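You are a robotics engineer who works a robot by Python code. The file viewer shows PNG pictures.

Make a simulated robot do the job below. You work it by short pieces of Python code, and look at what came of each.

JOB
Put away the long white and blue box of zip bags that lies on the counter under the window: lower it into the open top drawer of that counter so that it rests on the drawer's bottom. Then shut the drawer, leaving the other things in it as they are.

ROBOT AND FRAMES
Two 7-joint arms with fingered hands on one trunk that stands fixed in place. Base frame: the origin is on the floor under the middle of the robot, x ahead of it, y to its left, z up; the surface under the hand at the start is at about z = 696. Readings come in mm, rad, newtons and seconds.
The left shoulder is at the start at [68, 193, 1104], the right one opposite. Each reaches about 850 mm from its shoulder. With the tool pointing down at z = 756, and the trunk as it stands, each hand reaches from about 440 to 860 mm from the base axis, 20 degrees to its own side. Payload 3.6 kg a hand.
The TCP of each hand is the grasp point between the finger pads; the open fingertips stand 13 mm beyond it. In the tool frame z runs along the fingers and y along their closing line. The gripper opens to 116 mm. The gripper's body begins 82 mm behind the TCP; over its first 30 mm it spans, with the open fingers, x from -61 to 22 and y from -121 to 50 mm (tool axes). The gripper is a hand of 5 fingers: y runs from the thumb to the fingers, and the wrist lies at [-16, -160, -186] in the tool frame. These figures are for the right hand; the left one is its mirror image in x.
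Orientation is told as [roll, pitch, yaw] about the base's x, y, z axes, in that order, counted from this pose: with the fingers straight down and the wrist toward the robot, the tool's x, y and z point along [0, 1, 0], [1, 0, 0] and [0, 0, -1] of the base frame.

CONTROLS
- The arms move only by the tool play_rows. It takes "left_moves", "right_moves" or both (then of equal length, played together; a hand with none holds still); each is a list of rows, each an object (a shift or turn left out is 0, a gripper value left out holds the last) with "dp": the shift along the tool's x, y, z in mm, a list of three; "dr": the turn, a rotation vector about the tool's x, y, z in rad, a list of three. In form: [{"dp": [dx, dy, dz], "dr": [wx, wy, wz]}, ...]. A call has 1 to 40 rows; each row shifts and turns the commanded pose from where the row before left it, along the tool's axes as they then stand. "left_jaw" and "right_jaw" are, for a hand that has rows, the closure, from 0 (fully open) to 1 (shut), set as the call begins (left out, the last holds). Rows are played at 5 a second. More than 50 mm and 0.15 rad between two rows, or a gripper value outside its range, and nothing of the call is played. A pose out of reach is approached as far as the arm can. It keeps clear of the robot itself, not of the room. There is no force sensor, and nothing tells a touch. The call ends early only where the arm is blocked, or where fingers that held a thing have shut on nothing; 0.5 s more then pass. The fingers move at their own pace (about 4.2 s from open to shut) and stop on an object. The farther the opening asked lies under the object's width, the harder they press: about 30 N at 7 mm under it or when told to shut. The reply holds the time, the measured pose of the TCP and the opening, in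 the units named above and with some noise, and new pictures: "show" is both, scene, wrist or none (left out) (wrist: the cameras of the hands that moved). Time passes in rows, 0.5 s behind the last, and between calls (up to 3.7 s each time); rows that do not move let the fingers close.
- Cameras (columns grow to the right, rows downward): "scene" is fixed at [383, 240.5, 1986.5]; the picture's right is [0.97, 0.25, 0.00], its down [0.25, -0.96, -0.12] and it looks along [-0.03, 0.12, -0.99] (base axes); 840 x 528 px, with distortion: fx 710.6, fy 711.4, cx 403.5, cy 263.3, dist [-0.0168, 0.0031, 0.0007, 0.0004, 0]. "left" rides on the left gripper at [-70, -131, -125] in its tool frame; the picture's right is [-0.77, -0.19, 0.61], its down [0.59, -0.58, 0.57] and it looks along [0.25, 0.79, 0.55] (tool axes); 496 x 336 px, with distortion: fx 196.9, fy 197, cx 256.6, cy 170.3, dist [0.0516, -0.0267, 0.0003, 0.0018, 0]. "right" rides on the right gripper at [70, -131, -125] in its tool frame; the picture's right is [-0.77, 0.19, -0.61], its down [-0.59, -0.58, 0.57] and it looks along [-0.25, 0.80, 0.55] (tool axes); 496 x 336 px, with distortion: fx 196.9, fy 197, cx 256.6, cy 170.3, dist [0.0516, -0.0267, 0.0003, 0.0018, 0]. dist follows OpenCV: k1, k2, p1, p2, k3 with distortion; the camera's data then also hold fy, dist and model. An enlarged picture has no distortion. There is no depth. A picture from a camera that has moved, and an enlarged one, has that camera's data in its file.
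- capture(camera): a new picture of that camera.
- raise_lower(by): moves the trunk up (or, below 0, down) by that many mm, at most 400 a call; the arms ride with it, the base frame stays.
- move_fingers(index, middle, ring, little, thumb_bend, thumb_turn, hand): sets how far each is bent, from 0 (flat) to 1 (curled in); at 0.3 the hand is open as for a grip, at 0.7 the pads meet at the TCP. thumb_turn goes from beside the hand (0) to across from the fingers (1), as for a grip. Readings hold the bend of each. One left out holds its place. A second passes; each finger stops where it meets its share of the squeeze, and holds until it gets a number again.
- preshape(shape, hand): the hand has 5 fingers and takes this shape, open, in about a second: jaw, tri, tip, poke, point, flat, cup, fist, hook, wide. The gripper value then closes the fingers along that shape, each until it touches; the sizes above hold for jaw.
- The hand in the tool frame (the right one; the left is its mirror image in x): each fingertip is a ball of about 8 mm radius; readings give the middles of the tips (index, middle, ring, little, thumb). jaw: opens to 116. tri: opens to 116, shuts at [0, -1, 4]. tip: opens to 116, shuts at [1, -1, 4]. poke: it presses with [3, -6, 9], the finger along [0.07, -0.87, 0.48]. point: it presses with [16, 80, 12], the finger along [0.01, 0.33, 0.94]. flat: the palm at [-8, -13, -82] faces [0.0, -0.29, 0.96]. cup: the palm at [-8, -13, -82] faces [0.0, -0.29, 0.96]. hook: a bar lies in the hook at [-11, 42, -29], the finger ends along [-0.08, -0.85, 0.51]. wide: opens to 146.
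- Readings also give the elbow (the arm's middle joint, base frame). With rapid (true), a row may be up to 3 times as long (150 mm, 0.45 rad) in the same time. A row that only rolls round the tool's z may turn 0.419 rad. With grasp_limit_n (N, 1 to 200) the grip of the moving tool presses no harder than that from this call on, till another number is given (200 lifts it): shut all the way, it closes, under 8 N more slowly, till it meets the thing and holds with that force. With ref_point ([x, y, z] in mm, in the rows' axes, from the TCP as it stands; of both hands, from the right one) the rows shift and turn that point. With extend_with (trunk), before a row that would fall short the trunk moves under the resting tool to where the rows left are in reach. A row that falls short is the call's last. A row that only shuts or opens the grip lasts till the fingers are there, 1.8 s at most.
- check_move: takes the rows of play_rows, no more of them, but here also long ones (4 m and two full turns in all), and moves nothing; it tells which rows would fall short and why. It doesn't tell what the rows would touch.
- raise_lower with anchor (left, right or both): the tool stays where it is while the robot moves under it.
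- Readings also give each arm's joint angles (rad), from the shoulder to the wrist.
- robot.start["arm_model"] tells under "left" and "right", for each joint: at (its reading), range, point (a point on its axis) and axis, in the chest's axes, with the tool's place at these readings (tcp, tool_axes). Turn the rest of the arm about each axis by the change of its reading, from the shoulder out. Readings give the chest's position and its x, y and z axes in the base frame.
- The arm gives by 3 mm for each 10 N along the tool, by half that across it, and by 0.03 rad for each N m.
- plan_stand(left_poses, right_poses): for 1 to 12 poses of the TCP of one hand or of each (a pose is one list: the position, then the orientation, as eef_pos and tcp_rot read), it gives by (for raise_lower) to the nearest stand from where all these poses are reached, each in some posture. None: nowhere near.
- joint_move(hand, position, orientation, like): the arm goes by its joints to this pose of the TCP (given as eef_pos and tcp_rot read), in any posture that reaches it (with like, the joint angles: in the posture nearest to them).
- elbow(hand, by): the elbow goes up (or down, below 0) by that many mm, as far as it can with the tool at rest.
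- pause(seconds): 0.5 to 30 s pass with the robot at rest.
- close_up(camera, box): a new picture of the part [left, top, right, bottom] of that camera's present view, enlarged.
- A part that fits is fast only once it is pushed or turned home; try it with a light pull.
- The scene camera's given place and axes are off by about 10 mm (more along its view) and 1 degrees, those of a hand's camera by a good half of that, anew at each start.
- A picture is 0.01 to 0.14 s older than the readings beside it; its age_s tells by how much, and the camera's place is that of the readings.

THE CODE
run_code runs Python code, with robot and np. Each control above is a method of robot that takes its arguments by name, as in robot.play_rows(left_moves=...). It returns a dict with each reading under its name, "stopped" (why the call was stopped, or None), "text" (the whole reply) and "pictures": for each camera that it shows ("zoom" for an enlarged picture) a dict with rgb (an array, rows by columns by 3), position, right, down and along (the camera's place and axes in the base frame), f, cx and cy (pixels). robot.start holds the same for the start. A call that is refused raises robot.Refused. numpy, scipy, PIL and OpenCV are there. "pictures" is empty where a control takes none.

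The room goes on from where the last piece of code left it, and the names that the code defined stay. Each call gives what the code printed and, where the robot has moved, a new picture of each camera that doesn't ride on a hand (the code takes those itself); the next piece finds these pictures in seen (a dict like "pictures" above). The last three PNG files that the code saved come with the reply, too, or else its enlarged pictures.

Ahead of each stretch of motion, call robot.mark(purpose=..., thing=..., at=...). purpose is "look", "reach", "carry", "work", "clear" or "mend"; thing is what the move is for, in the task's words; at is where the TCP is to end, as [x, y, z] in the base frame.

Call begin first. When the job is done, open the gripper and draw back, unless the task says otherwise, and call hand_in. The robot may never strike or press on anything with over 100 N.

Request:
begin()

```text
The code runs in /workdir/runs/start0.
clock: 0.0
left_eef_pos: [400.2, 444.9, 1076.4]
left_tcp_rot: [0.001, 0.0, 0.0]
left_grip_width: 116.1
left_shape: jaw
left_bend: [0.3, 0.3, 0.3, 0.3, 0.3, 0.98]
left_fingertips: [[-8.8, 66.4, 4.5], [10.1, 66.8, 5.5], [27.4, 65.2, 0.7], [44.7, 66.1, -20.2], [-0.2, -67.2, 3.3]]
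left_joint angles: [0.009, 1.257, 1.059, 2.073, 1.44, -1.693, 0.227]
left_elbow: [70.2, 496.3, 1028.3]
right_eef_pos: [534.5, 46.3, 1177.4]
right_tcp_rot: [0.001, 0.001, 0.003]
right_grip_width: 116.1
right_shape: jaw
right_bend: [0.3, 0.3, 0.3, 0.3, 0.3, 0.98]
right_fingertips: [[8.9, 66.3, 5.1], [-9.9, 65.9, 5.3], [-28.2, 65.6, -0.3], [-44.3, 65.6, -20.2], [-0.5, -67.3, 4.8]]
right_joint angles: [2.077, 0.745, -1.011, 1.773, -1.915, 1.801, -1.751]
right_elbow: [364.9, -243.1, 1269.2]
trunk travel left (down, up): [-299.0, 463.0]
chest position: [48.5, 1.5, 1107.7]
chest axes: [[0.987, 0.0003, -0.1609], [-0.0004, 1.0, -0.0004], [0.1609, 0.0004, 0.987]]
at 0 s; pictures: scene
```

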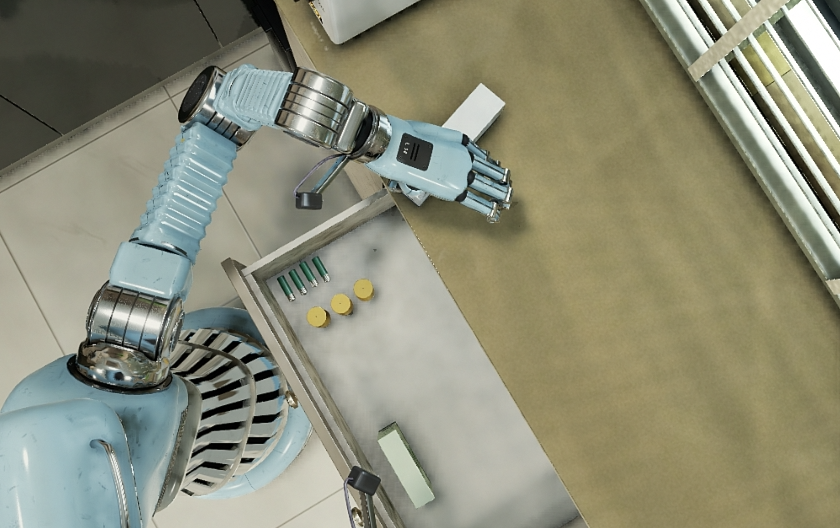

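```python
from PIL import Image
import json
print(robot.start.keys())
print(robot.start['text'])
print(json.dumps(robot.start['arm_model'],default=lambda o: np.asarray(o).tolist()))
def save(p,name,s=1):
    im=Image.fromarray(p['rgb'])
    if s!=1: im=im.resize((int(im.width*s),int(im.height*s)),Image.LANCZOS)
    im.save(name)
sc=robot.capture(camera='scene')['pictures']['scene']
print({k:v for k,v in sc.items() if k!='rgb'})
L0=robot.capture(camera='left')['pictures']['left']
R0=robot.capture(camera='right')['pictures']['right']
print({k:v for k,v in L0.items() if k!='rgb'})
print({k:v for k,v in R0.items() if k!='rgb'})
save(sc,'sc.png',2);save(L0,'l0.png',2);save(R0,'r0.png',2)
```

```text
dict_keys(['stopped', 'text', 'clock', 'left_eef_pos', 'left_tcp_rot', 'left_grip_width', 'left_shape', 'left_bend', 'left_fingertips', 'left_joint angles', 'left_elbow', 'right_eef_pos', 'right_tcp_rot', 'right_grip_width', 'right_shape', 'right_bend', 'right_fingertips', 'right_joint angles', 'right_elbow', 'trunk travel left (down, up)', 'chest position', 'chest axes', 'pictures', 'arm_model'])
clock: 0.0
left_eef_pos: [400.2, 444.9, 1076.4]
left_tcp_rot: [0.001, 0.0, 0.0]
left_grip_width: 116.1
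left_shape: jaw
left_bend: [0.3, 0.3, 0.3, 0.3, 0.3, 0.98]
left_fingertips: [[-8.8, 66.4, 4.5], [10.1, 66.8, 5.5], [27.4, 65.2, 0.7], [44.7, 66.1, -20.2], [-0.2, -67.2, 3.3]]
left_joint angles: [0.009, 1.257, 1.059, 2.073, 1.44, -1.693, 0.227]
left_elbow: [70.2, 496.3, 1028.3]
right_eef_pos: [534.5, 46.3, 1177.4]
right_tcp_rot: [0.001, 0.001, 0.003]
right_grip_width: 116.1
right_shape: jaw
right_bend: [0.3, 0.3, 0.3, 0.3, 0.3, 0.98]
right_fingertips: [[8.9, 66.3, 5.1], [-9.9, 65.9, 5.3], [-28.2, 65.6, -0.3], [-44.3, 65.6, -20.2], [-0.5, -67.3, 4.8]]
right_joint angles: [2.077, 0.745, -1.011, 1.773, -1.915, 1.801, -1.751]
right_elbow: [364.9, -243.1, 1269.2]
trunk travel left (down, up): [-299.0, 463.0]
chest position: [48.5, 1.5, 1107.7]
chest axes: [[0.987, 0.0003, -0.1609], [-0.0004, 1.0, -0.0004], [0.1609, 0.0004, 0.987]]
{"left": {"at": [0.00855, 1.25611, 1.05907, 2.0731, 1.44007, -1.69245, 0.22637], "range": [[-1.15192, 2.96706], [-0.40143, 2.56563], [-2.56563, 2.56563], [0.03491, 2.51327], [-2.86234, 2.86234], [-2.00713, 2.00713], [-3.00197, 3.00197]], "point": [[19.6, 124.2, 0.1], [19.8, 192.2, 0.2], [20.3, 281.2, -28.8], [35.4, 496.8, -72.0], [81.2, 504.3, 12.8], [163.7, 460.7, 185.0], [209.9, 460.7, 155.3]], "axis": [[0.0001, -0.9552, -0.2959], [1.0, -0.0024, 0.0084], [-0.0049, -0.951, 0.3091], [0.8754, -0.1535, -0.4583], [-0.4213, 0.2227, -0.8792], [-0.1209, -0.9745, -0.1889], [-0.8411, -0.0005, 0.5409]], "slides": [false, false, false, false, false, false, false], "tcp": [351.7, 444.6, 26.9], "tool_axes": [[-0.0005, 1.0, 0.0002], [0.987, 0.0005, 0.1609], [0.1609, 0.0003, -0.987]]}, "right": {"at": [2.07747, 0.74578, -1.00967, 1.77256, -1.91463, 1.80135, -1.75126], "range": [[-1.15192, 2.96706], [-0.40143, 2.56563], [-2.56563, 2.56563], [0.03491, 2.51327], [-2.86234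, 2.86234], [-2.00713, 2.00713], [-3.00197, 3.00197]], "point": [[19.6, -125.0, 0.0], [37.2, -184.2, 28.6], [111.0, -210.6, 79.6], [285.1, -245.5, 210.2], [298.9, -160.0, 253.0], [279.6, 27.5, 306.1], [325.8, 27.6, 276.3]], "axis": [[0.0, -0.9554, 0.2952], [0.4855, -0.2581, -0.8353], [0.7888, -0.2826, 0.5459], [-0.6117, -0.2731, 0.7425], [-0.0985, 0.9575, 0.271], [-0.5329, 0.1792, -0.827], [0.8407, 0.0011, -0.5415]], "slides": [false, false, false, false, false, false, false], "tcp": [467.5, 44.0, 147.8], "tool_axes": [[-0.0011, 1.0, 0.0003], [0.9871, 0.0011, 0.1602], [0.1602, 0.0005, -0.9871]]}}
{'position': array([ 383. ,  240.5, 1986.5]), 'right': array([0.9687, 0.2482, 0.    ]), 'down': array([ 0.2463, -0.9613, -0.1235]), 'along': array([-0.0306,  0.1196, -0.9923]), 'f': 710.6, 'cx': 403.5, 'cy': 263.3, 'fy': 711.4, 'dist': array([-0.0168,  0.0031,  0.0007,  0.0004,  0.    ]), 'model': 'radial', 'age_s': 0.074}
{'position': array([ 268.8,  374.7, 1202.3]), 'right': array([-0.1851, -0.7692, -0.6117]), 'down': array([-0.579 ,  0.5883, -0.5645]), 'along': array([ 0.7941,  0.2497, -0.5542]), 'f': 196.9, 'cx': 256.6, 'cy': 170.3, 'fy': 197.0, 'dist': array([ 0.0516, -0.0267,  0.0003,  0.0018,  0.    ]), 'model': 'radial', 'age_s': 0.048}
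{'position': array([ 403.9,  116.3, 1302.3]), 'right': array([ 0.1891, -0.7686,  0.6112]), 'down': array([-0.5765, -0.5907, -0.5644]), 'along': array([ 0.7949, -0.2457, -0.5548]), 'f': 196.9, 'cx': 256.6, 'cy': 170.3, 'fy': 197.0, 'dist': array([ 0.0516, -0.0267,  0.0003,  0.0018,  0.    ]), 'model': 'radial', 'age_s': 0.033}
at 0 s; pictures: sc.png, l0.png, r0.png
```

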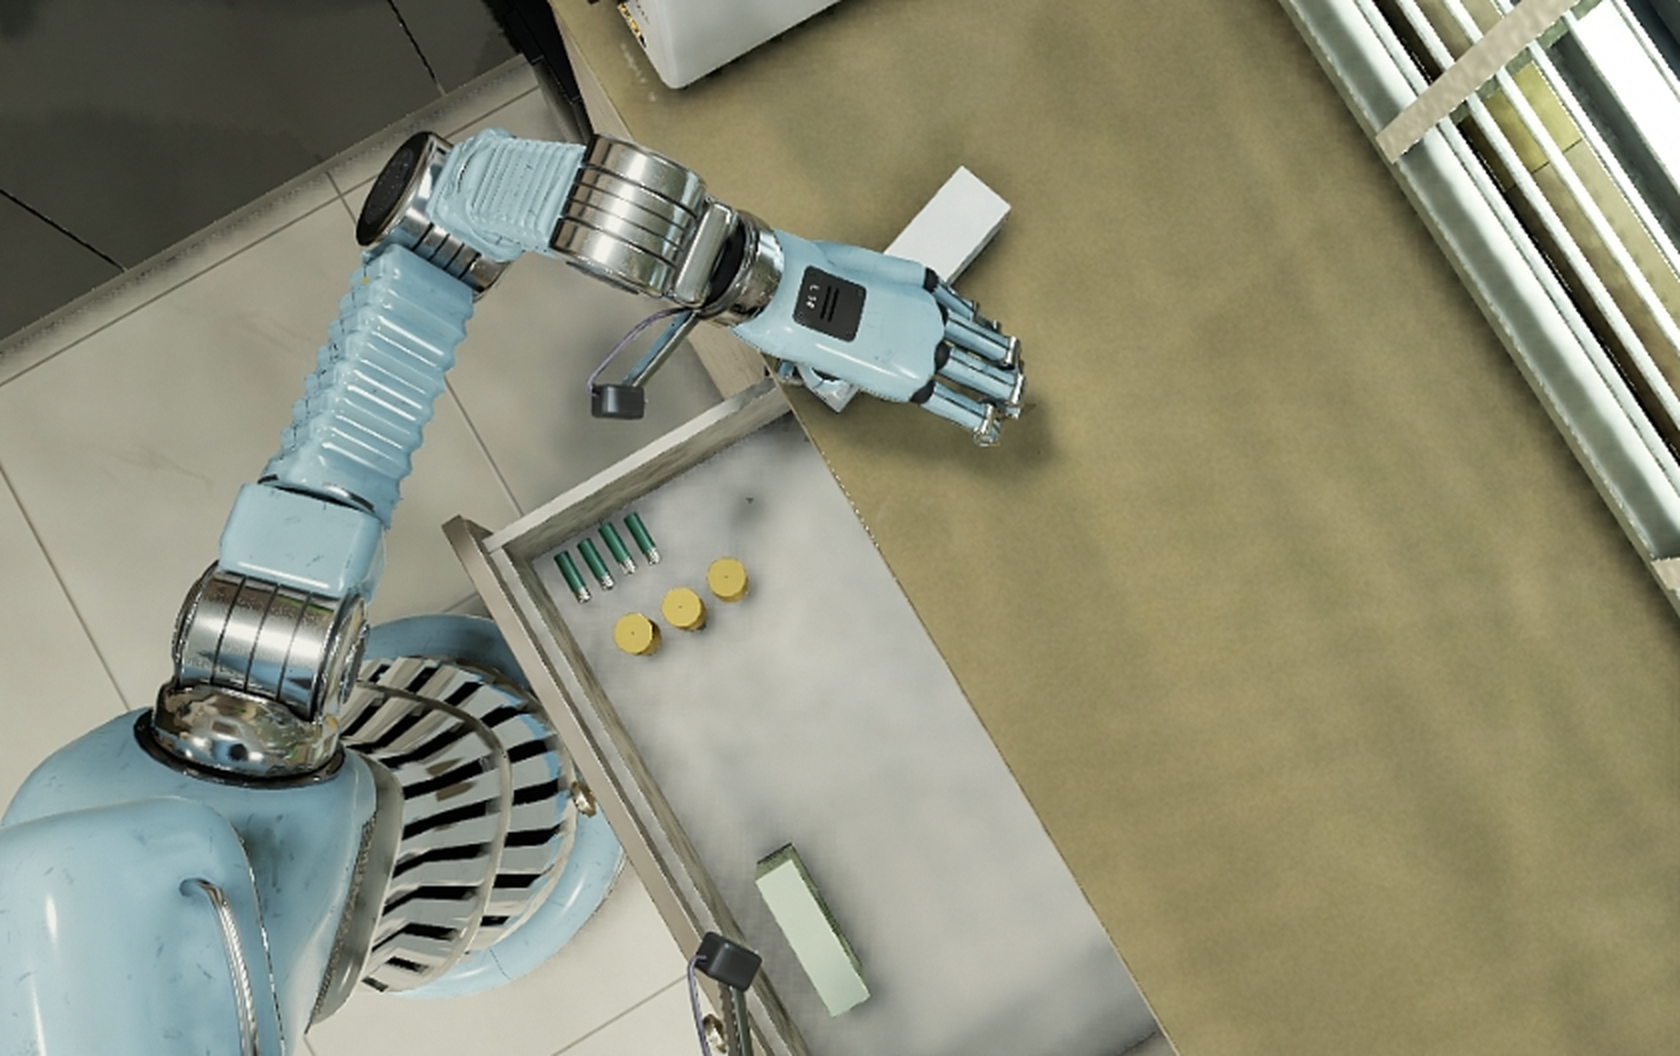

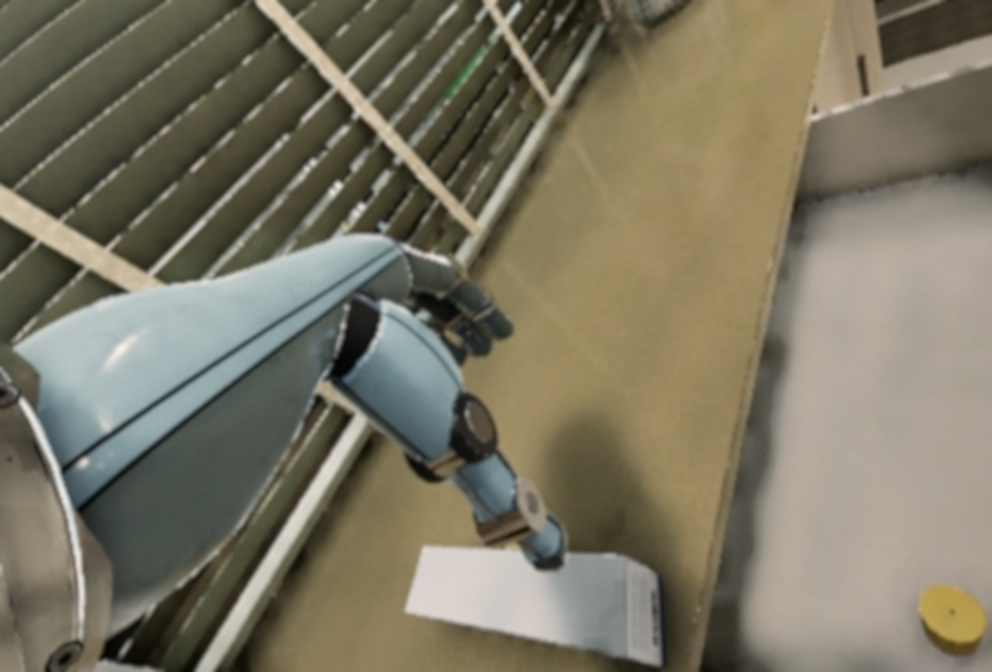

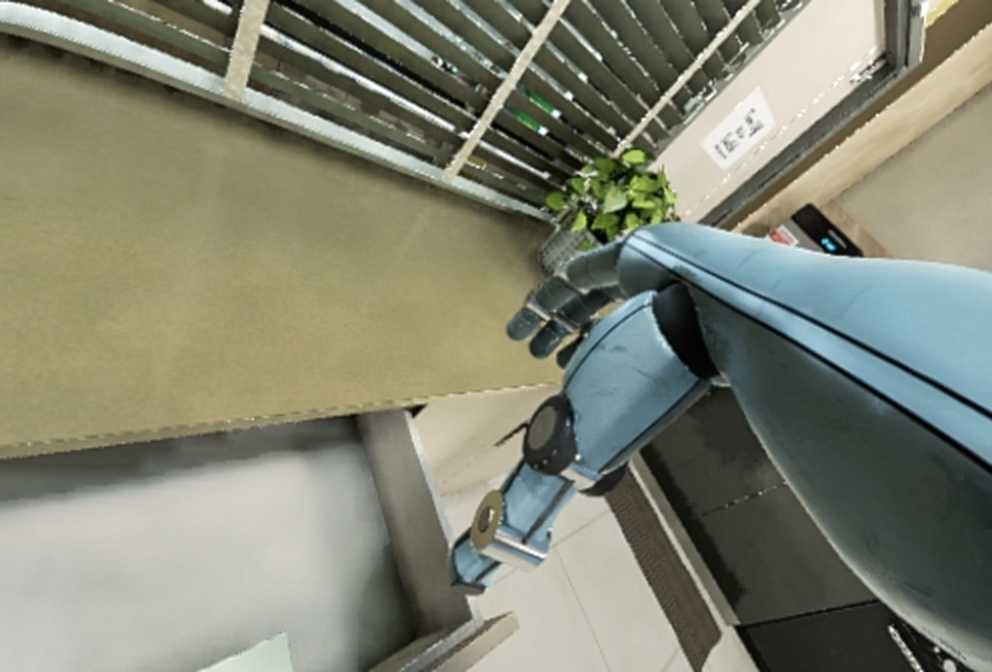

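```python
import cv2
from scipy.spatial.transform import Rotation as Rot
np.set_printoptions(precision=3,suppress=True)
def ray(p,u,v):
    K=np.array([[p['f'],0,p['cx']],[0,p.get('fy',p['f']),p['cy']],[0,0,1]])
    d=np.array(p.get('dist',np.zeros(5)),float)
    xy=cv2.undistortPoints(np.array([[[u,v]]],float),K,d)[0,0]
    r=xy[0]*np.array(p['right'])+xy[1]*np.array(p['down'])+np.array(p['along'])
    return np.array(p['position'],float),r/np.linalg.norm(r)
def atz(p,u,v,z):
    o,r=ray(p,u,v); return o+r*(z-o[2])/r[2]
def proj(p,X):
    X=np.atleast_2d(np.array(X,float))-p['position']
    M=np.linalg.inv(np.array([p['right'],p['down'],p['along']]).T)
    c=X@M.T
    K=np.array([[p['f'],0,p['cx']],[0,p.get('fy',p['f']),p['cy']],[0,0,1]])
    d=np.array(p.get('dist',np.zeros(5)),float)
    uv,_=cv2.projectPoints(c,np.zeros(3),np.zeros(3),K,d)
    return uv[:,0]
def tri(*obs):
    A=np.zeros((3,3));b=np.zeros(3);rs=[]
    for p,u,v in obs:
        o,r=ray(p,u,v);P=np.eye(3)-np.outer(r,r);A+=P;b+=P@o;rs.append((o,P))
    X=np.linalg.solve(A,b)
    return X,[float(np.linalg.norm(P@(X-o))) for o,P in rs]
def zoom(cam,box,name=None):
    p=robot.close_up(camera=cam,box=box)['pictures']['zoom']
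    if name: save(p,name)
    return p
z1=zoom('scene',[360,60,540,240],'z1.png')
z2=zoom('left',[190,236,350,336],'z2.png')
z3=zoom('scene',[210,180,430,350],'z3.png')
for z in (z1,z2,z3): print(z['rgb'].shape,{k:v for k,v in z.items() if k!='rgb'})
```

```text
(526, 840, 3) {'position': array([ 383. ,  240.5, 1986.5]), 'right': array([0.969, 0.248, 0.   ]), 'down': array([ 0.246, -0.961, -0.123]), 'along': array([-0.031,  0.12 , -0.992]), 'f': 2072.3, 'cx': 284.1, 'cy': 593.6, 'age_s': 0.074}
(331, 496, 3) {'position': array([ 268.8,  374.7, 1202.3]), 'right': array([-0.185, -0.769, -0.612]), 'down': array([-0.579,  0.588, -0.565]), 'along': array([ 0.794,  0.25 , -0.554]), 'f': 618.3, 'cx': 207.4, 'cy': -190.2, 'age_s': 0.048}
(526, 840, 3) {'position': array([ 383. ,  240.5, 1986.5]), 'right': array([0.969, 0.248, 0.   ]), 'down': array([ 0.246, -0.961, -0.123]), 'along': array([-0.031,  0.12 , -0.992]), 'f': 2197.7, 'cx': 678.8, 'cy': 257.8, 'age_s': 0.074}
at 0 s; pictures: z1.png, z2.png, z3.png
```

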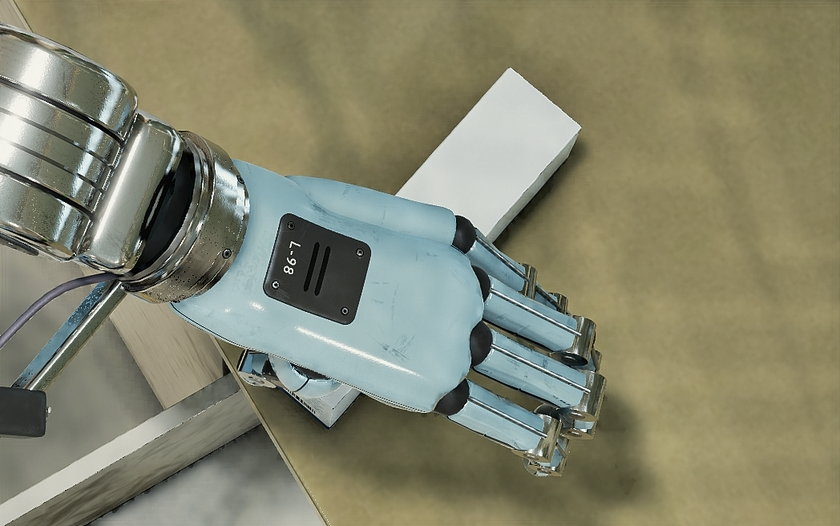

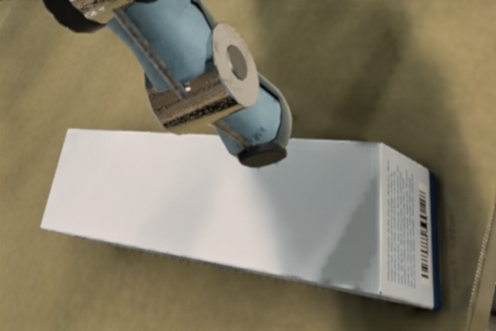

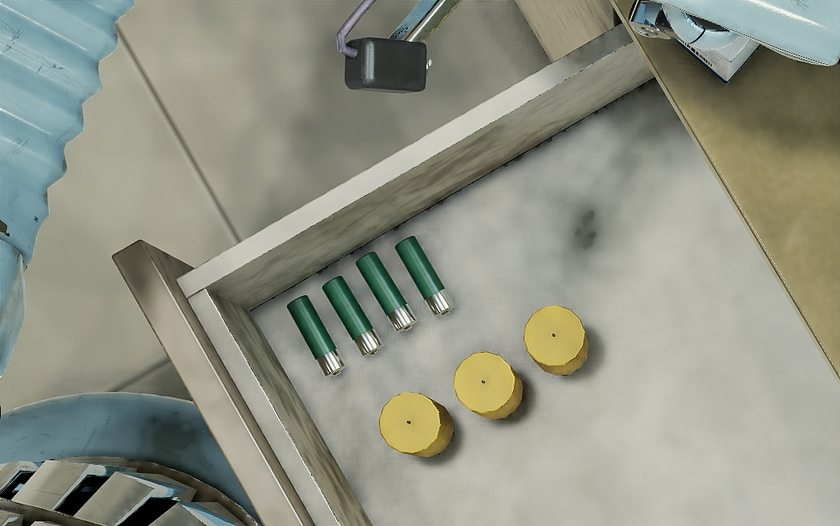

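```python
print('farL',tri((z1,511,67),(z2,41,227)))
print('farR',tri((z1,581,127),(z2,68,128)))
print('nearR bottom',tri((z1,330,428),(z2,438,175)))
print('candle',tri((z3,554,335),(L0,476,306)))
for z in (880,890,900,910,920,930):
    print(z,[atz(z2,u,v,z) for u,v in [(41,227),(68,128),(382,143),(380,296)]])
z4=zoom('scene',[380,160,460,220],'z4.png')
z5=zoom('scene',[270,370,520,528],'z5.png')
z6=zoom('right',[0,170,280,336],'z6.png')
```

```text
farL (array([404.293, 650.423, 961.497]), [10.11245555596078, 10.112455555960599])
farR (array([444.604, 626.454, 965.688]), [9.06300924618328, 9.063009246183121])
nearR bottom (array([353.558, 448.283, 953.918]), [4.4281432703737975, 4.428143270373772])
candle (array([303.467, 327.832, 870.29 ]), [9.651310013483075, 9.651310013483103])
880 [array([458.393, 731.801, 880.   ]), array([514.062, 705.701, 880.   ]), array([403.143, 483.948, 880.   ]), array([347.974, 511.905, 880.   ])]
890 [array([452.511, 720.721, 890.   ]), array([506.452, 695.431, 890.   ]), array([398.975, 480.559, 890.   ]), array([345.518, 507.647, 890.   ])]
900 [array([446.628, 709.642, 900.   ]), array([498.843, 685.161, 900.   ]), array([394.807, 477.169, 900.   ]), array([343.061, 503.39 , 900.   ])]
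910 [array([440.746, 698.562, 910.   ]), array([491.233, 674.891, 910.   ]), array([390.639, 473.779, 910.   ]), array([340.604, 499.133, 910.   ])]
920 [array([434.863, 687.482, 920.   ]), array([483.623, 664.621, 920.   ]), array([386.47, 470.39, 920.  ]), array([338.148, 494.876, 920.   ])]
930 [array([428.981, 676.402, 930.   ]), array([476.013, 654.351, 930.   ]), array([382.302, 467.   , 930.   ]), array([335.691, 490.619, 930.   ])]
at 0 s; pictures: z4.png, z5.png, z6.png
```

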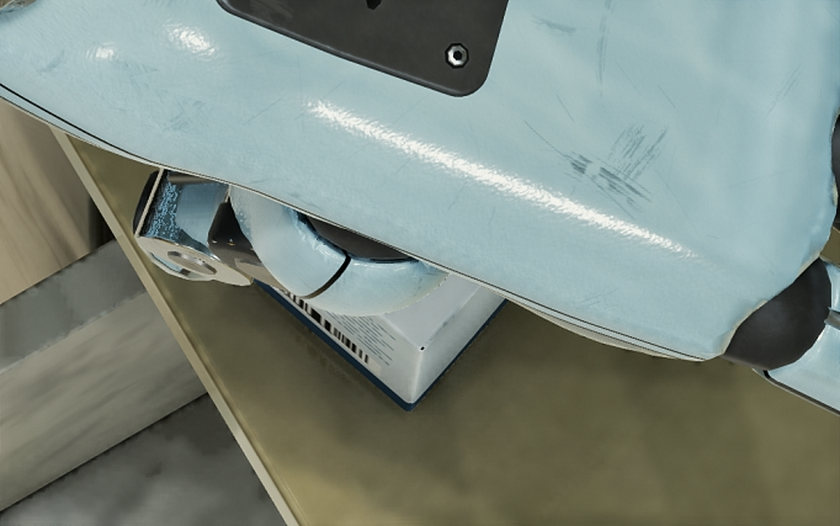

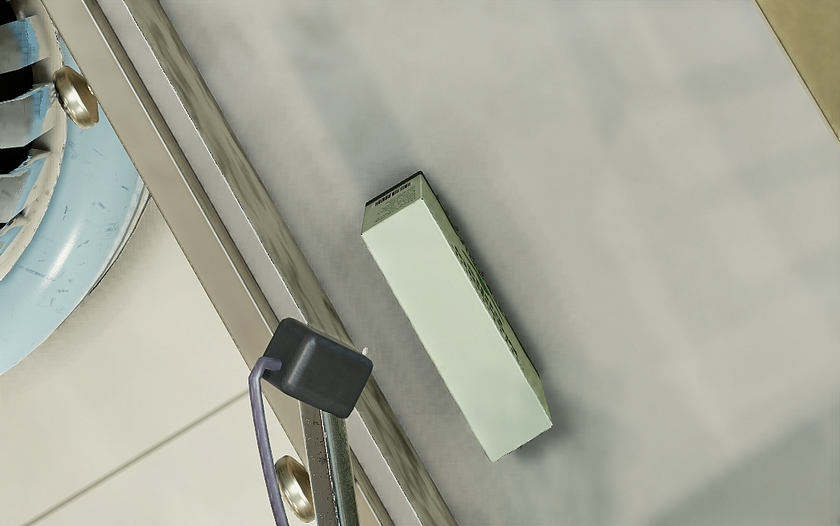

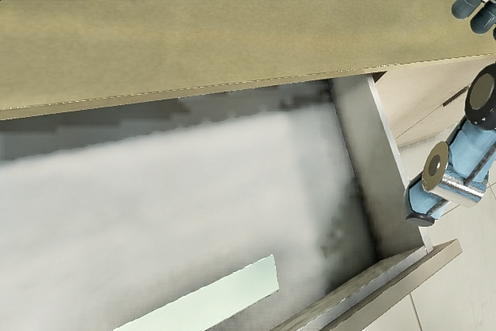

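```python
z7=zoom('left',[346,0,496,130]);save(z7,'z7.png',2)
z8=zoom('left',[346,236,496,336]);save(z8,'z8.png',2)
z9=zoom('right',[90,190,290,336]);save(z9,'z9.png',2)
for z in (z7,z8,z9): print(z['rgb'].shape,z['f'],z['cx'],z['cy'])
```

```text
(331, 496, 3) 484.6 -158.3 427.2
(331, 496, 3) 627.7 -275.8 -203.9
(331, 496, 3) 454.3 398.8 -44.6
at 0 s; pictures: z7.png, z8.png, z9.png
```

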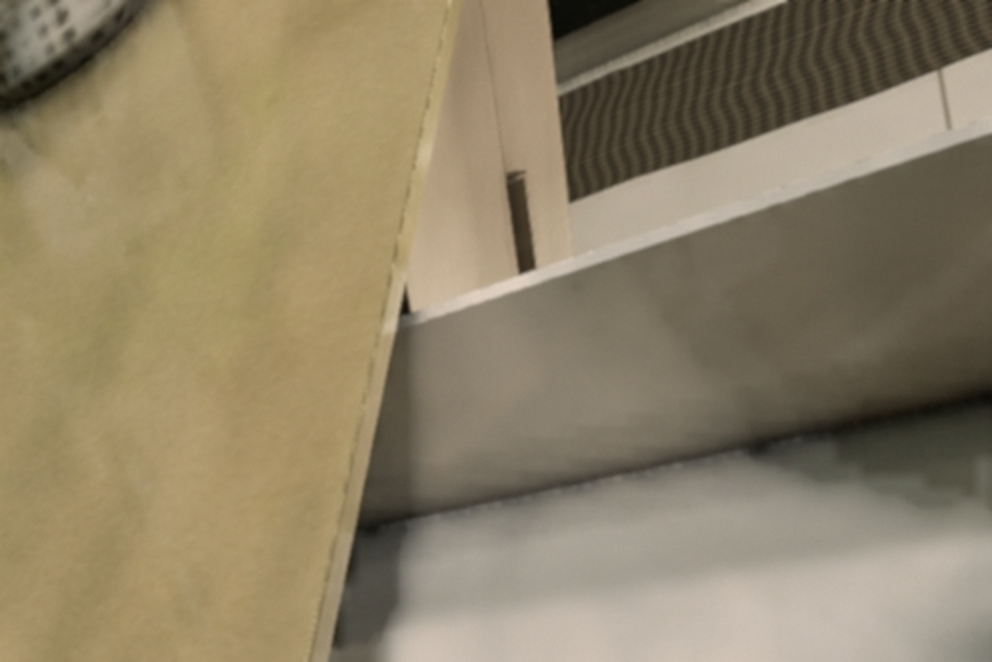

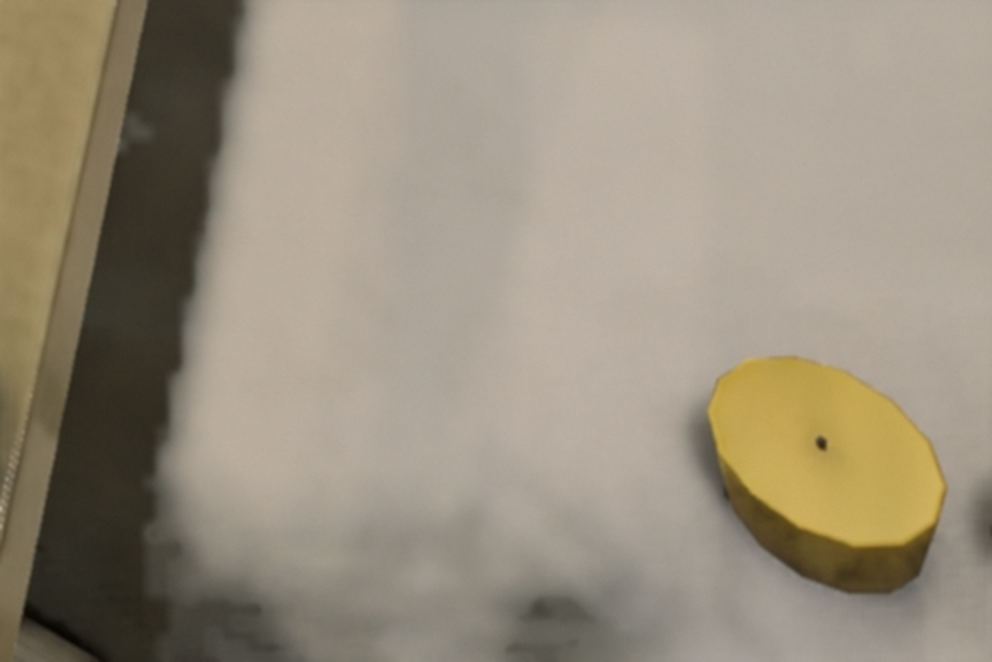

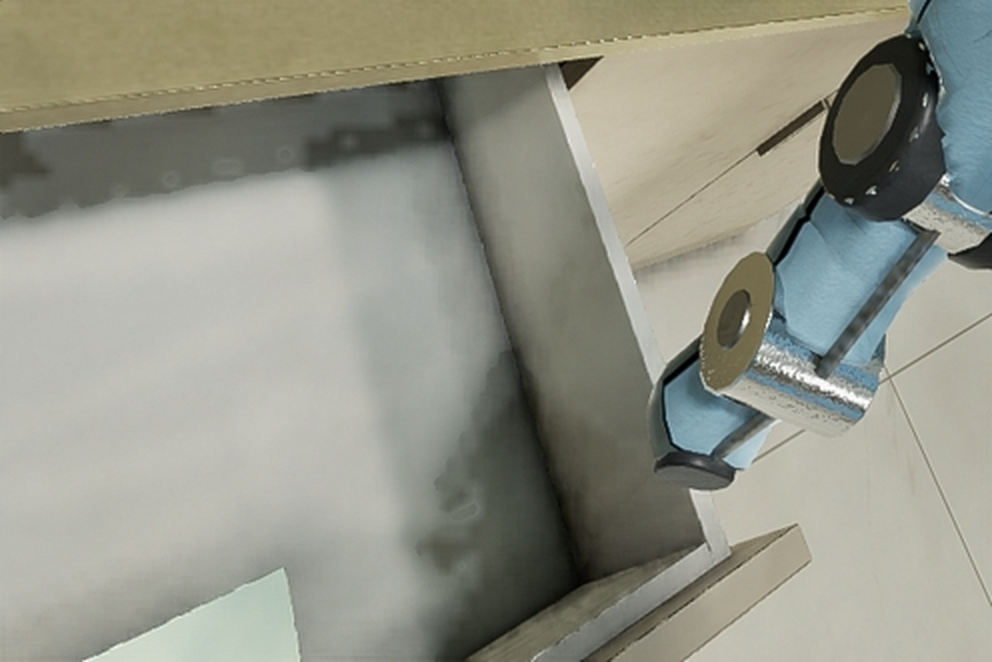

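```python
z10=zoom('left',[140,0,340,230]);save(z10,'z10.png',2)
z11=zoom('right',[60,0,300,140]);save(z11,'z11.png',2)
z12=zoom('scene',[620,0,840,330]);save(z12,'z12.png',1.5)
for z in (z10,z11,z12): print(z['rgb'].shape,z['f'],z['cx'],z['cy'])
```

```text
(331, 496, 3) 288.1 271.9 243.7
(331, 496, 3) 407.9 406.4 371.6
(526, 840, 3) 1124.8 140.1 419.9
at 0 s; pictures: z10.png, z11.png, z12.png
```

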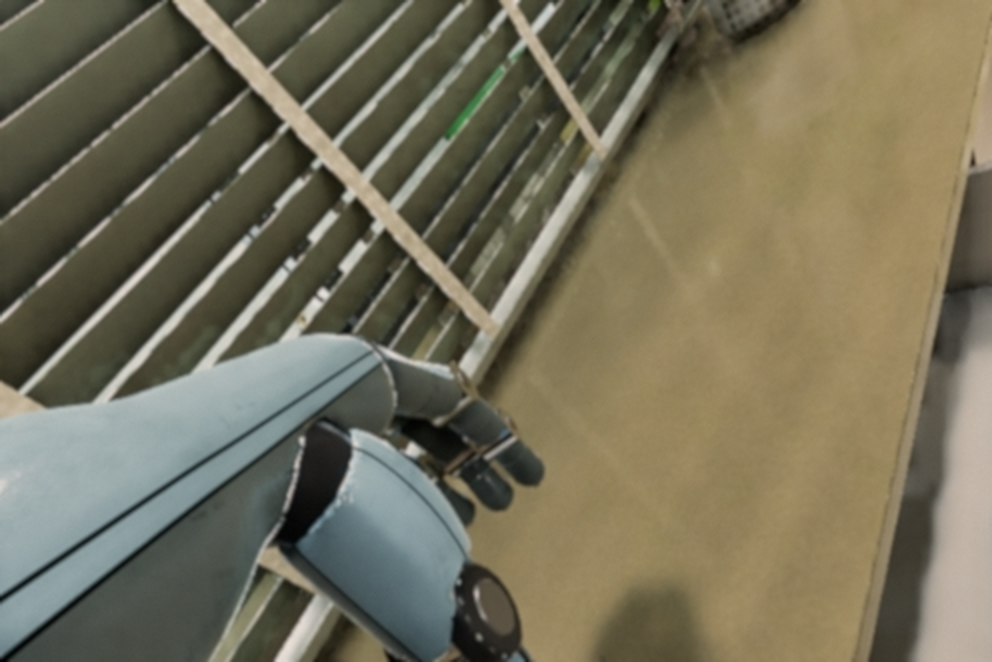

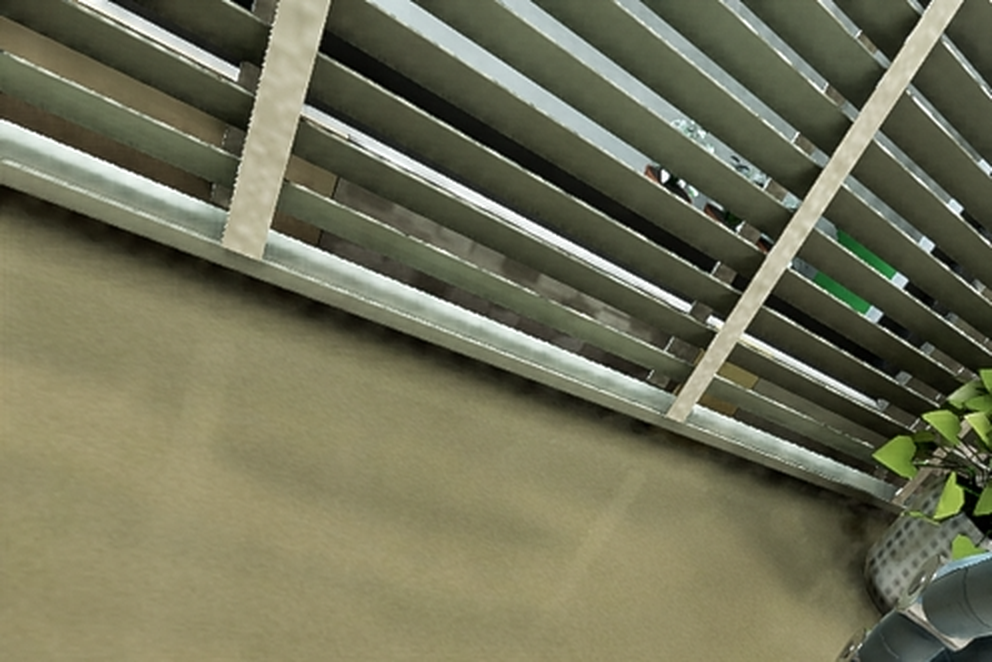

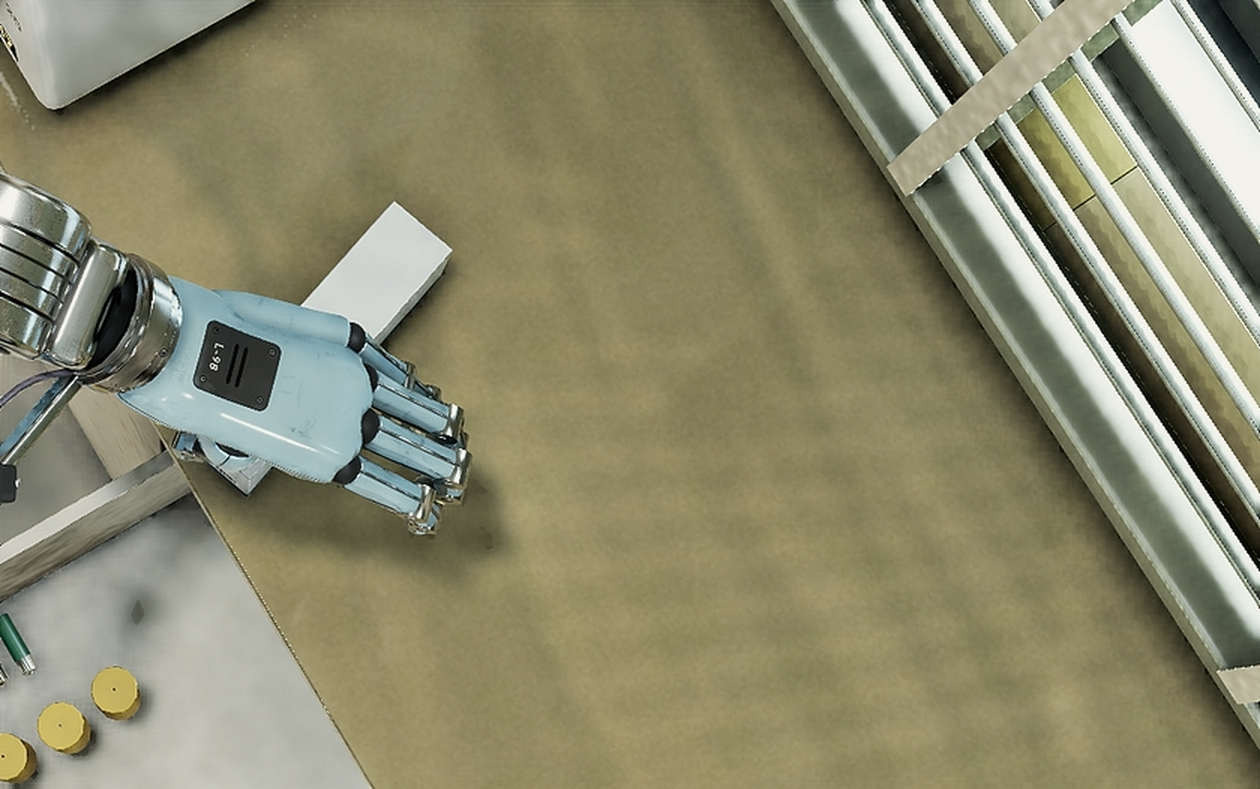

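```python
from scipy.optimize import least_squares
B0=np.array([[0,1,0],[1,0,0],[0,0,-1]],float).T
def Rtool(rpy): return Rot.from_euler('xyz',rpy).as_matrix()@B0
def rpy_of(R): return Rot.from_matrix(R@B0.T).as_euler('xyz')
S=robot.start
def tips(st,h):
    return np.array(st[h+'_eef_pos'])+np.array(st[h+'_fingertips'])@Rtool(st[h+'_tcp_rot']).T
zl=zoom('left',[200,120,320,300]);zr=zoom('right',[200,120,320,300]);zs=zoom('scene',[440,150,540,230])
def draw(p,pts,name,s=2,lines=()):
    im=cv2.resize(p['rgb'],None,fx=s,fy=s,interpolation=cv2.INTER_CUBIC).copy()
    for X in pts:
        if (np.array(X)-p['position'])@p['along']<10: continue
        u,v=(proj(p,X)[0]+.5)*s-.5
        if abs(u)<5000 and abs(v)<5000: cv2.circle(im,(int(round(u)),int(round(v))),3,(255,0,0),-1)
    for A,B in lines:
        P=np.linspace(A,B,40);D=P-p['position'];ok=(D@p['along'])/np.linalg.norm(D,axis=1)>0.5
        if ok.sum()<2: continue
        uv=(proj(p,P[ok])+.5)*s-.5
        cv2.polylines(im,[np.round(uv*16).astype(np.int32)],False,(255,0,0),1,cv2.LINE_AA,4)
    Image.fromarray(im).save(name)
draw(zl,tips(S,'left'),'a.png');draw(zr,tips(S,'right'),'b.png');draw(zs,tips(S,'left'),'c.png',1.5)
print(proj(zl,tips(S,'left'))*2,proj(zr,tips(S,'right'))*2,proj(zs,tips(S,'left'))*1.5)
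print(proj(z3,L0['position']),proj(z5,R0['position']))
```

```text
[[471.627 172.081]
 [430.837 205.933]
 [384.235 230.43 ]
 [302.672 225.108]
 [553.503 589.352]] [[497.423 173.994]
 [539.308 208.006]
 [590.336 230.856]
 [667.757 226.873]
 [415.842 598.533]] [[ 753.47   704.943]
 [ 788.247  571.516]
 [ 811.809  437.246]
 [ 872.767  277.421]
 [-206.172  396.479]]
[[465.715  91.642]] [[410.679 389.31 ]]
at 0 s; pictures: a.png, b.png, c.png
```

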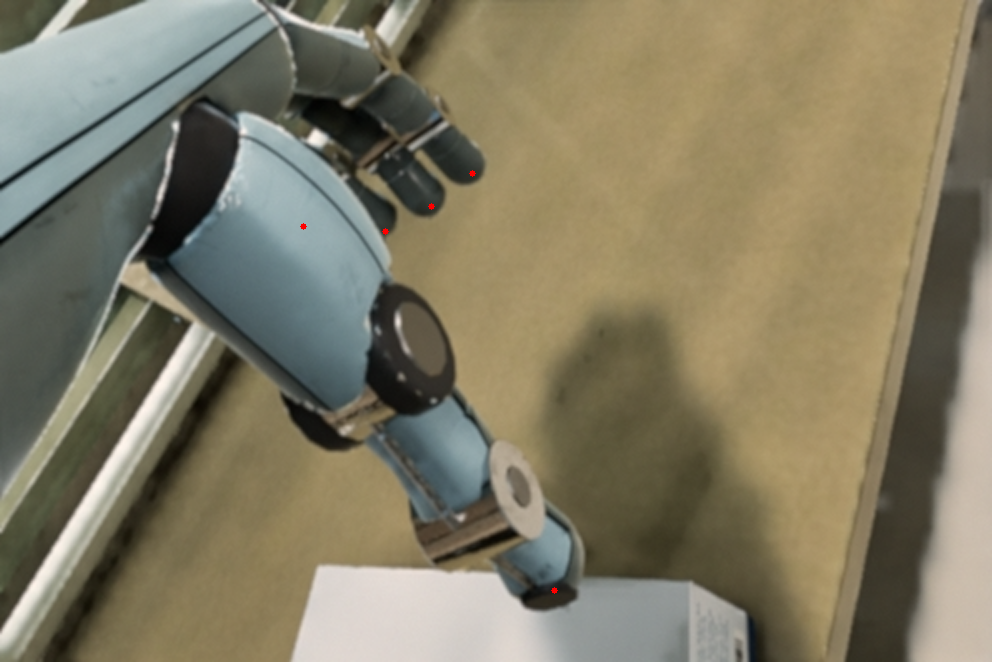

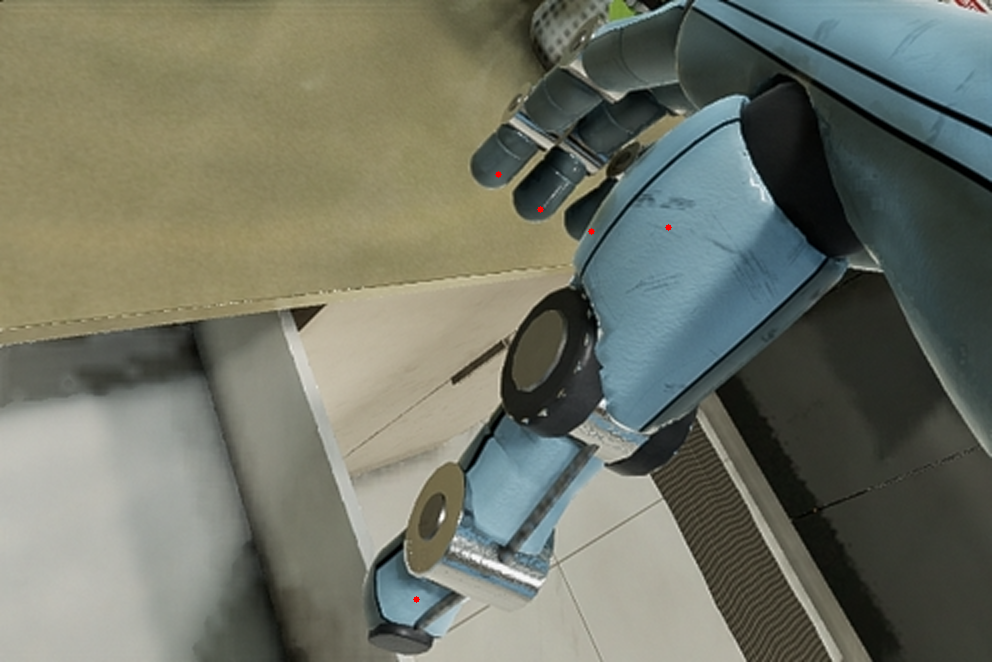

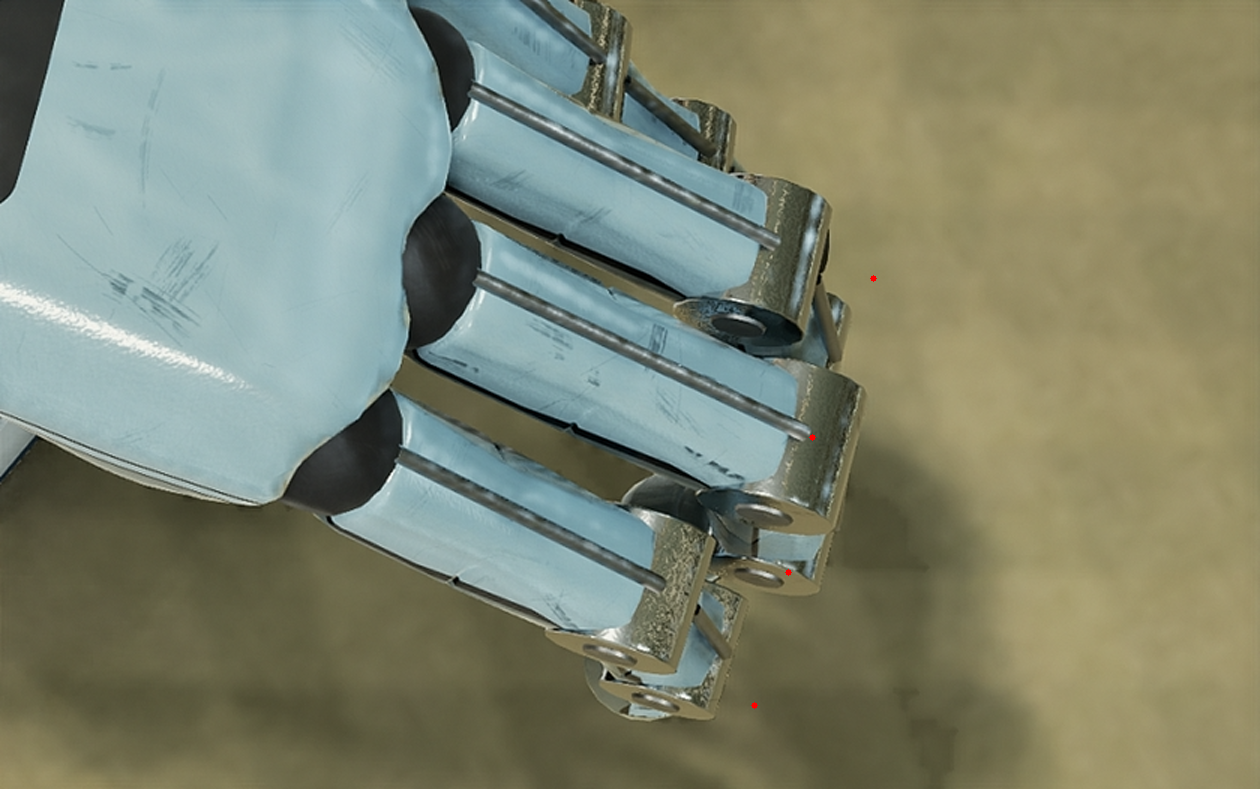

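```python
def D(u,v,s): return ((u+.5)/s-.5,(v+.5)/s-.5)
def camname(p):
    return p['cam']
for p in (sc,z1,z3,z4,z5,z12,zs): p['cam']='scene'
for p in (L0,z2,z7,z8,z10,zl): p['cam']='left'
for p in (R0,z6,z9,z11,zr): p['cam']='right'
def corr(p,P):
    c=p['cam'];e=np.array([P[c+str(i)] for i in range(6)])
    M=np.array([p['right'],p['down'],p['along']]).T
    M2=M@Rot.from_rotvec(e[3:]).as_matrix()
    q=dict(p);q['position']=np.array(p['position'])+M@e[:3];q['right'],q['down'],q['along']=M2.T
    return q
# counter frame: a = into counter, b = along the counter to the left
def C(P,a,b,z):
    t=P['th'];return np.array([a*np.cos(t)-b*np.sin(t),a*np.sin(t)+b*np.cos(t),z])
def BX(P,l,w,h):
    t=P['byaw'];e=np.array([np.cos(t),np.sin(t),0]);n=np.array([-np.sin(t),np.cos(t),0])
    return np.array([P['bx'],P['by'],P['zc']+h*P['H']])+e*l*P['L']/2+n*w*P['W']/2
P0=dict(th=0.31,ae=440,zc=915,bx=400,by=570,byaw=1.1,L=220,W=55,H=45,cx=300,cy=330,cz=800,gx=430,gy=-50,gz=800,
        ta=1050,t1=400,t2=50,t3=-300,tw=25,tz=930,zb=760,zw=870,bR=-400,bL=350,af=180,wt=15,zf=880,ft=19,fR=-430,fL=380,ct=30)
for c in ('scene','left','right'):
    for i in range(6): P0[c+str(i)]=0.
pts=[ # picture,(u,v),fn,sigma(rad)
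(z1,(511,67),lambda P:BX(P,1,1,1),.001),(z1,(581,127),lambda P:BX(P,1,-1,1),.001),
(z4,(422,350),lambda P:BX(P,-1,-1,1),.001),(z4,(409,412),lambda P:BX(P,-1,-1,0),.001),
(z2,(41,227),lambda P:BX(P,1,1,1),.003),(z2,(68,128),lambda P:BX(P,1,-1,1),.003),(z2,(382,143),lambda P:BX(P,-1,-1,1),.003),(z2,(380,296),lambda P:BX(P,-1,1,1),.003),
(z2,(438,175),lambda P:BX(P,-1,-1,0),.003),(z2,(441,311),lambda P:BX(P,-1,1,0),.003),
(z3,(554,335),lambda P:np.array([P['cx'],P['cy'],P['cz']]),.001),(z8,D(821,442,2),lambda P:np.array([P['cx'],P['cy'],P['cz']]),.003),
(z5,(552,425),lambda P:np.array([P['gx'],P['gy'],P['gz']]),.001),(z9,D(285,568,2),lambda P:np.array([P['gx'],P['gy'],P['gz']]),.003),
(z12,D(887,167,1.5),lambda P:C(P,P['ta'],P['t1'],P['tz']),.002),(z12,D(906,196,1.5),lambda P:C(P,P['ta'],P['t1']-P['tw'],P['tz']),.002),
(z12,D(1217,672,1.5),lambda P:C(P,P['ta'],P['t2'],P['tz']),.002),(z12,D(1239,703,1.5),lambda P:C(P,P['ta'],P['t2']-P['tw'],P['tz']),.002),
(z11,D(223,245,2),lambda P:C(P,P['ta'],P['t2'],P['tz']),.003),(z11,D(262,260,2),lambda P:C(P,P['ta'],P['t2']-P['tw'],P['tz']),.003),
(z10,D(490,338,2),lambda P:C(P,P['ta'],P['t2'],P['tz']),.006),(z10,D(500,326,2),lambda P:C(P,P['ta'],P['t2']-P['tw'],P['tz']),.006),
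(z11,D(666,415,2),lambda P:C(P,P['ta'],P['t3'],P['tz']),.003),(z11,D(685,422,2),lambda P:C(P,P['ta'],P['t3']-P['tw'],P['tz']),.003),
(z10,D(604,155,2),lambda P:C(P,P['ta'],P['t3']-P['tw']/2,P['tz']),.006),
(zs,D(637,670,1.5),lambda P:tips(S,'left')[0],.003),(zs,D(674,528,1.5),lambda P:tips(S,'left')[1],.003),
(zl,D(464,163,2),lambda P:tips(S,'left')[0],.007),(zl,D(423,195,2),lambda P:tips(S,'left')[1],.007),
(zr,D(493,166,2),lambda P:tips(S,'right')[0],.007),(zr,D(535,199,2),lambda P:tips(S,'right')[1],.007),
(zl,D(545,578,2),lambda P:tips(S,'left')[4],.02),(zr,D(407,615,2),lambda P:tips(S,'right')[4],.02),
# drawer corners
(z3,(206,288),lambda P:C(P,P['af'],P['bL'],P['zw']),.001),(z3,(250,311),lambda P:C(P,P['af'],P['bL'],P['zb']),.001),
(z3,(177,279),lambda P:C(P,P['af']-P['wt'],P['bL']+P['wt'],P['zw']),.003),
(z9,D(706,543,2),lambda P:C(P,P['af'],P['bR'],P['zw']),.003),(z9,D(582,584,2),lambda P:C(P,P['af'],P['bR'],P['zb']),.003),
(z3,(140,239),lambda P:C(P,P['af']-P['wt'],P['fL'],P['zf']),.002),(z3,(112,256),lambda P:C(P,P['af']-P['wt']-P['ft'],P['fL'],P['zf']),.001),
(z9,D(797,523,2),lambda P:C(P,P['af']-P['wt'],P['fR'],P['zf']),.003),(z9,D(811,561,2),lambda P:C(P,P['af']-P['wt']-P['ft'],P['fR'],P['zf']),.003),
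]
edge=lambda P:(C(P,P['ae'],0,P['zc']),C(P,P['ae'],100,P['zc']))
rwt=lambda P:(C(P,0,P['bR'],P['zw']),C(P,100,P['bR'],P['zw']))
rwb=lambda P:(C(P,0,P['bR'],P['zb']),C(P,100,P['bR'],P['zb']))
lwt=lambda P:(C(P,0,P['bL'],P['zw']),C(P,100,P['bL'],P['zw']))
lwb=lambda P:(C(P,0,P['bL'],P['zb']),C(P,100,P['bL'],P['zb']))
fwb=lambda P:(C(P,P['af'],0,P['zb']),C(P,P['af'],100,P['zb']))
fwt=lambda P:(C(P,P['af'],0,P['zw']),C(P,P['af'],100,P['zw']))
fo=lambda P:(C(P,P['af']-P['wt']-P['ft'],0,P['zf']),C(P,P['af']-P['wt']-P['ft'],100,P['zf']))
tp=lambda k:(lambda P:(C(P,P['ta'],P[k]-P['tw']/2,900),C(P,P['ta'],P[k]-P['tw']/2,1200)))
lines=[(z4,(66,135),edge,.001),(z4,(299,524),edge,.001),(z5,(758,0),edge,.001),(z5,(839,138),edge,.001),
(z7,D(449,0,2),edge,.003),(z7,D(311,655,2),edge,.003),(z8,D(115,0,2),edge,.003),(z8,D(8,500,2),edge,.003),
(z9,D(0,109,2),edge,.003),(z9,D(900,9,2),edge,.003),
(z7,D(410,325,2),rwt,.003),(z7,D(990,134,2),rwt,.003),(z9,D(544,68,2),rwt,.003),(z9,D(648,375,2),rwt,.003),
(z7,D(370,527,2),rwb,.003),(z7,D(985,396,2),rwb,.004),(z9,D(458,170,2),rwb,.003),(z9,D(512,345,2),rwb,.003),
(z3,(632,43),lwt,.001),(z3,(655,78),lwb,.001),(z5,(159,0),fwb,.001),(z5,(457,524),fwb,.001),(z5,(124,12),fwt,.001),(z5,(396,484),fwt,.0015),(z5,(48,0),fo,.001),(z5,(247,368),fo,.001),
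(z11,D(302,0,2),tp('t2'),.005),(z11,D(948,0,2),tp('t3'),.005),(z10,D(187,0,2),tp('t2'),.005),(z10,D(506,0,2),tp('t3'),.005),(z12,D(1100,0,1.5),tp('t1'),.004)]
priors={}
def fit(P0,verbose=True):
    keys=list(P0)
    cache=[(p,ray(p,*uv)) for p,uv,_,_ in pts+lines]
    loc=[np.linalg.solve(np.array([p['right'],p['down'],p['along']]).T,r[1]) for p,r in cache]
    def res(x):
        P=dict(zip(keys,x));out=[];cc={}
        for i,(p,uv,fn,s) in enumerate(pts+lines):
            if id(p) not in cc: cc[id(p)]=corr(p,P)
            q=cc[id(p)];r=np.array([q['right'],q['down'],q['along']]).T@loc[i];o=q['position']
            if i<len(pts):
                d=fn(P)-o;d/=np.linalg.norm(d);out+=list((d-r)/s)
            else:
                A,B=fn(P);n=np.cross(A-o,B-o);n/=np.linalg.norm(n);out.append(n@r/s)
        for c,sp,sr in (('scene',8,.012),('left',4,.007),('right',4,.007)):
            out+=[P[c+str(i)]/(sp*(1.5 if i==2 else 1)) for i in range(3)]+[P[c+str(i)]/sr for i in range(3,6)]
        out+=[(P[k]-P0[k])/1000 for k in keys]
        out+=[(P[k]-m)/s for k,(m,s) in priors.items()]
        return np.array(out)
    r=least_squares(res,[P0[k] for k in keys],x_scale='jac',loss='soft_l1',f_scale=2)
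    cov=np.linalg.inv(r.jac.T@r.jac)
    P=dict(zip(keys,r.x))
    if verbose:
        print('cost',r.cost);print(', '.join(f"{k}={P[k]:.3f}±{np.sqrt(cov[i,i]):.3f}" for i,k in enumerate(keys)))
        f=r.fun;print(np.round(np.linalg.norm(f[:3*len(pts)].reshape(-1,3),axis=1),1));print(np.round(f[3*len(pts):3*len(pts)+len(lines)],1))
    return P
P=fit(P0)
```

```text
cost 12.250100749560215
th=0.785±0.004, ae=561.487±1.906, zc=887.964±3.935, bx=392.304±1.998, by=561.392±2.174, byaw=1.105±0.006, L=198.115±1.908, W=49.205±0.836, H=54.949±2.218, cx=311.815±2.163, cy=323.812±1.916, cz=786.273±8.942, gx=509.823±4.567, gy=25.526±5.059, gz=813.260±24.091, ta=1056.372±6.359, t1=36.543±3.793, t2=-347.525±5.052, t3=-736.496±8.724, tw=23.549±1.849, tz=926.593±5.603, zb=693.388±9.150, zw=827.064±7.248, bR=-523.308±6.612, bL=119.833±3.840, af=302.609±2.586, wt=10.518±2.475, zf=867.087±19.388, ft=16.483±1.726, fR=-550.372±16.032, fL=150.611±5.851, ct=30.000±1000.000, scene0=5.577±5.159, scene1=-2.103±4.646, scene2=3.483±6.012, scene3=-0.009±0.004, scene4=0.012±0.005, scene5=-0.003±0.004, left0=1.249±1.538, left1=1.779±1.633, left2=-4.089±2.403, left3=-0.006±0.005, left4=0.006±0.004, left5=0.004±0.004, right0=0.889±1.493, right1=3.365±1.548, right2=4.956±3.039, right3=0.005±0.005, right4=0.003±0.004, right5=0.005±0.004
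[0.4 0.5 0.4 0.1 0.3 0.  0.4 0.4 0.8 0.2 0.2 0.2 0.2 0.3 0.1 0.2 0.3 0.2
 0.  0.1 0.7 0.2 0.3 0.4 0.1 0.4 0.2 0.  0.4 0.2 0.6 0.8 0.7 0.7 0.3 0.4
 0.1 0.3 0.2 0.4 0.2 0.3]
[-0.7 -0.6  0.5  0.   0.3 -0.3  0.3  0.2  0.5 -0.4 -0.2 -0.2  0.3 -0.
  0.2  0.3 -0.9  0.1  0.2  0.   0.5  0.3 -1.6 -0.2  2.1 -1.  -0.5 -0.2
 -0.  -0.2  0.3]
at 0 s; pictures: none, as the robot has not moved
```

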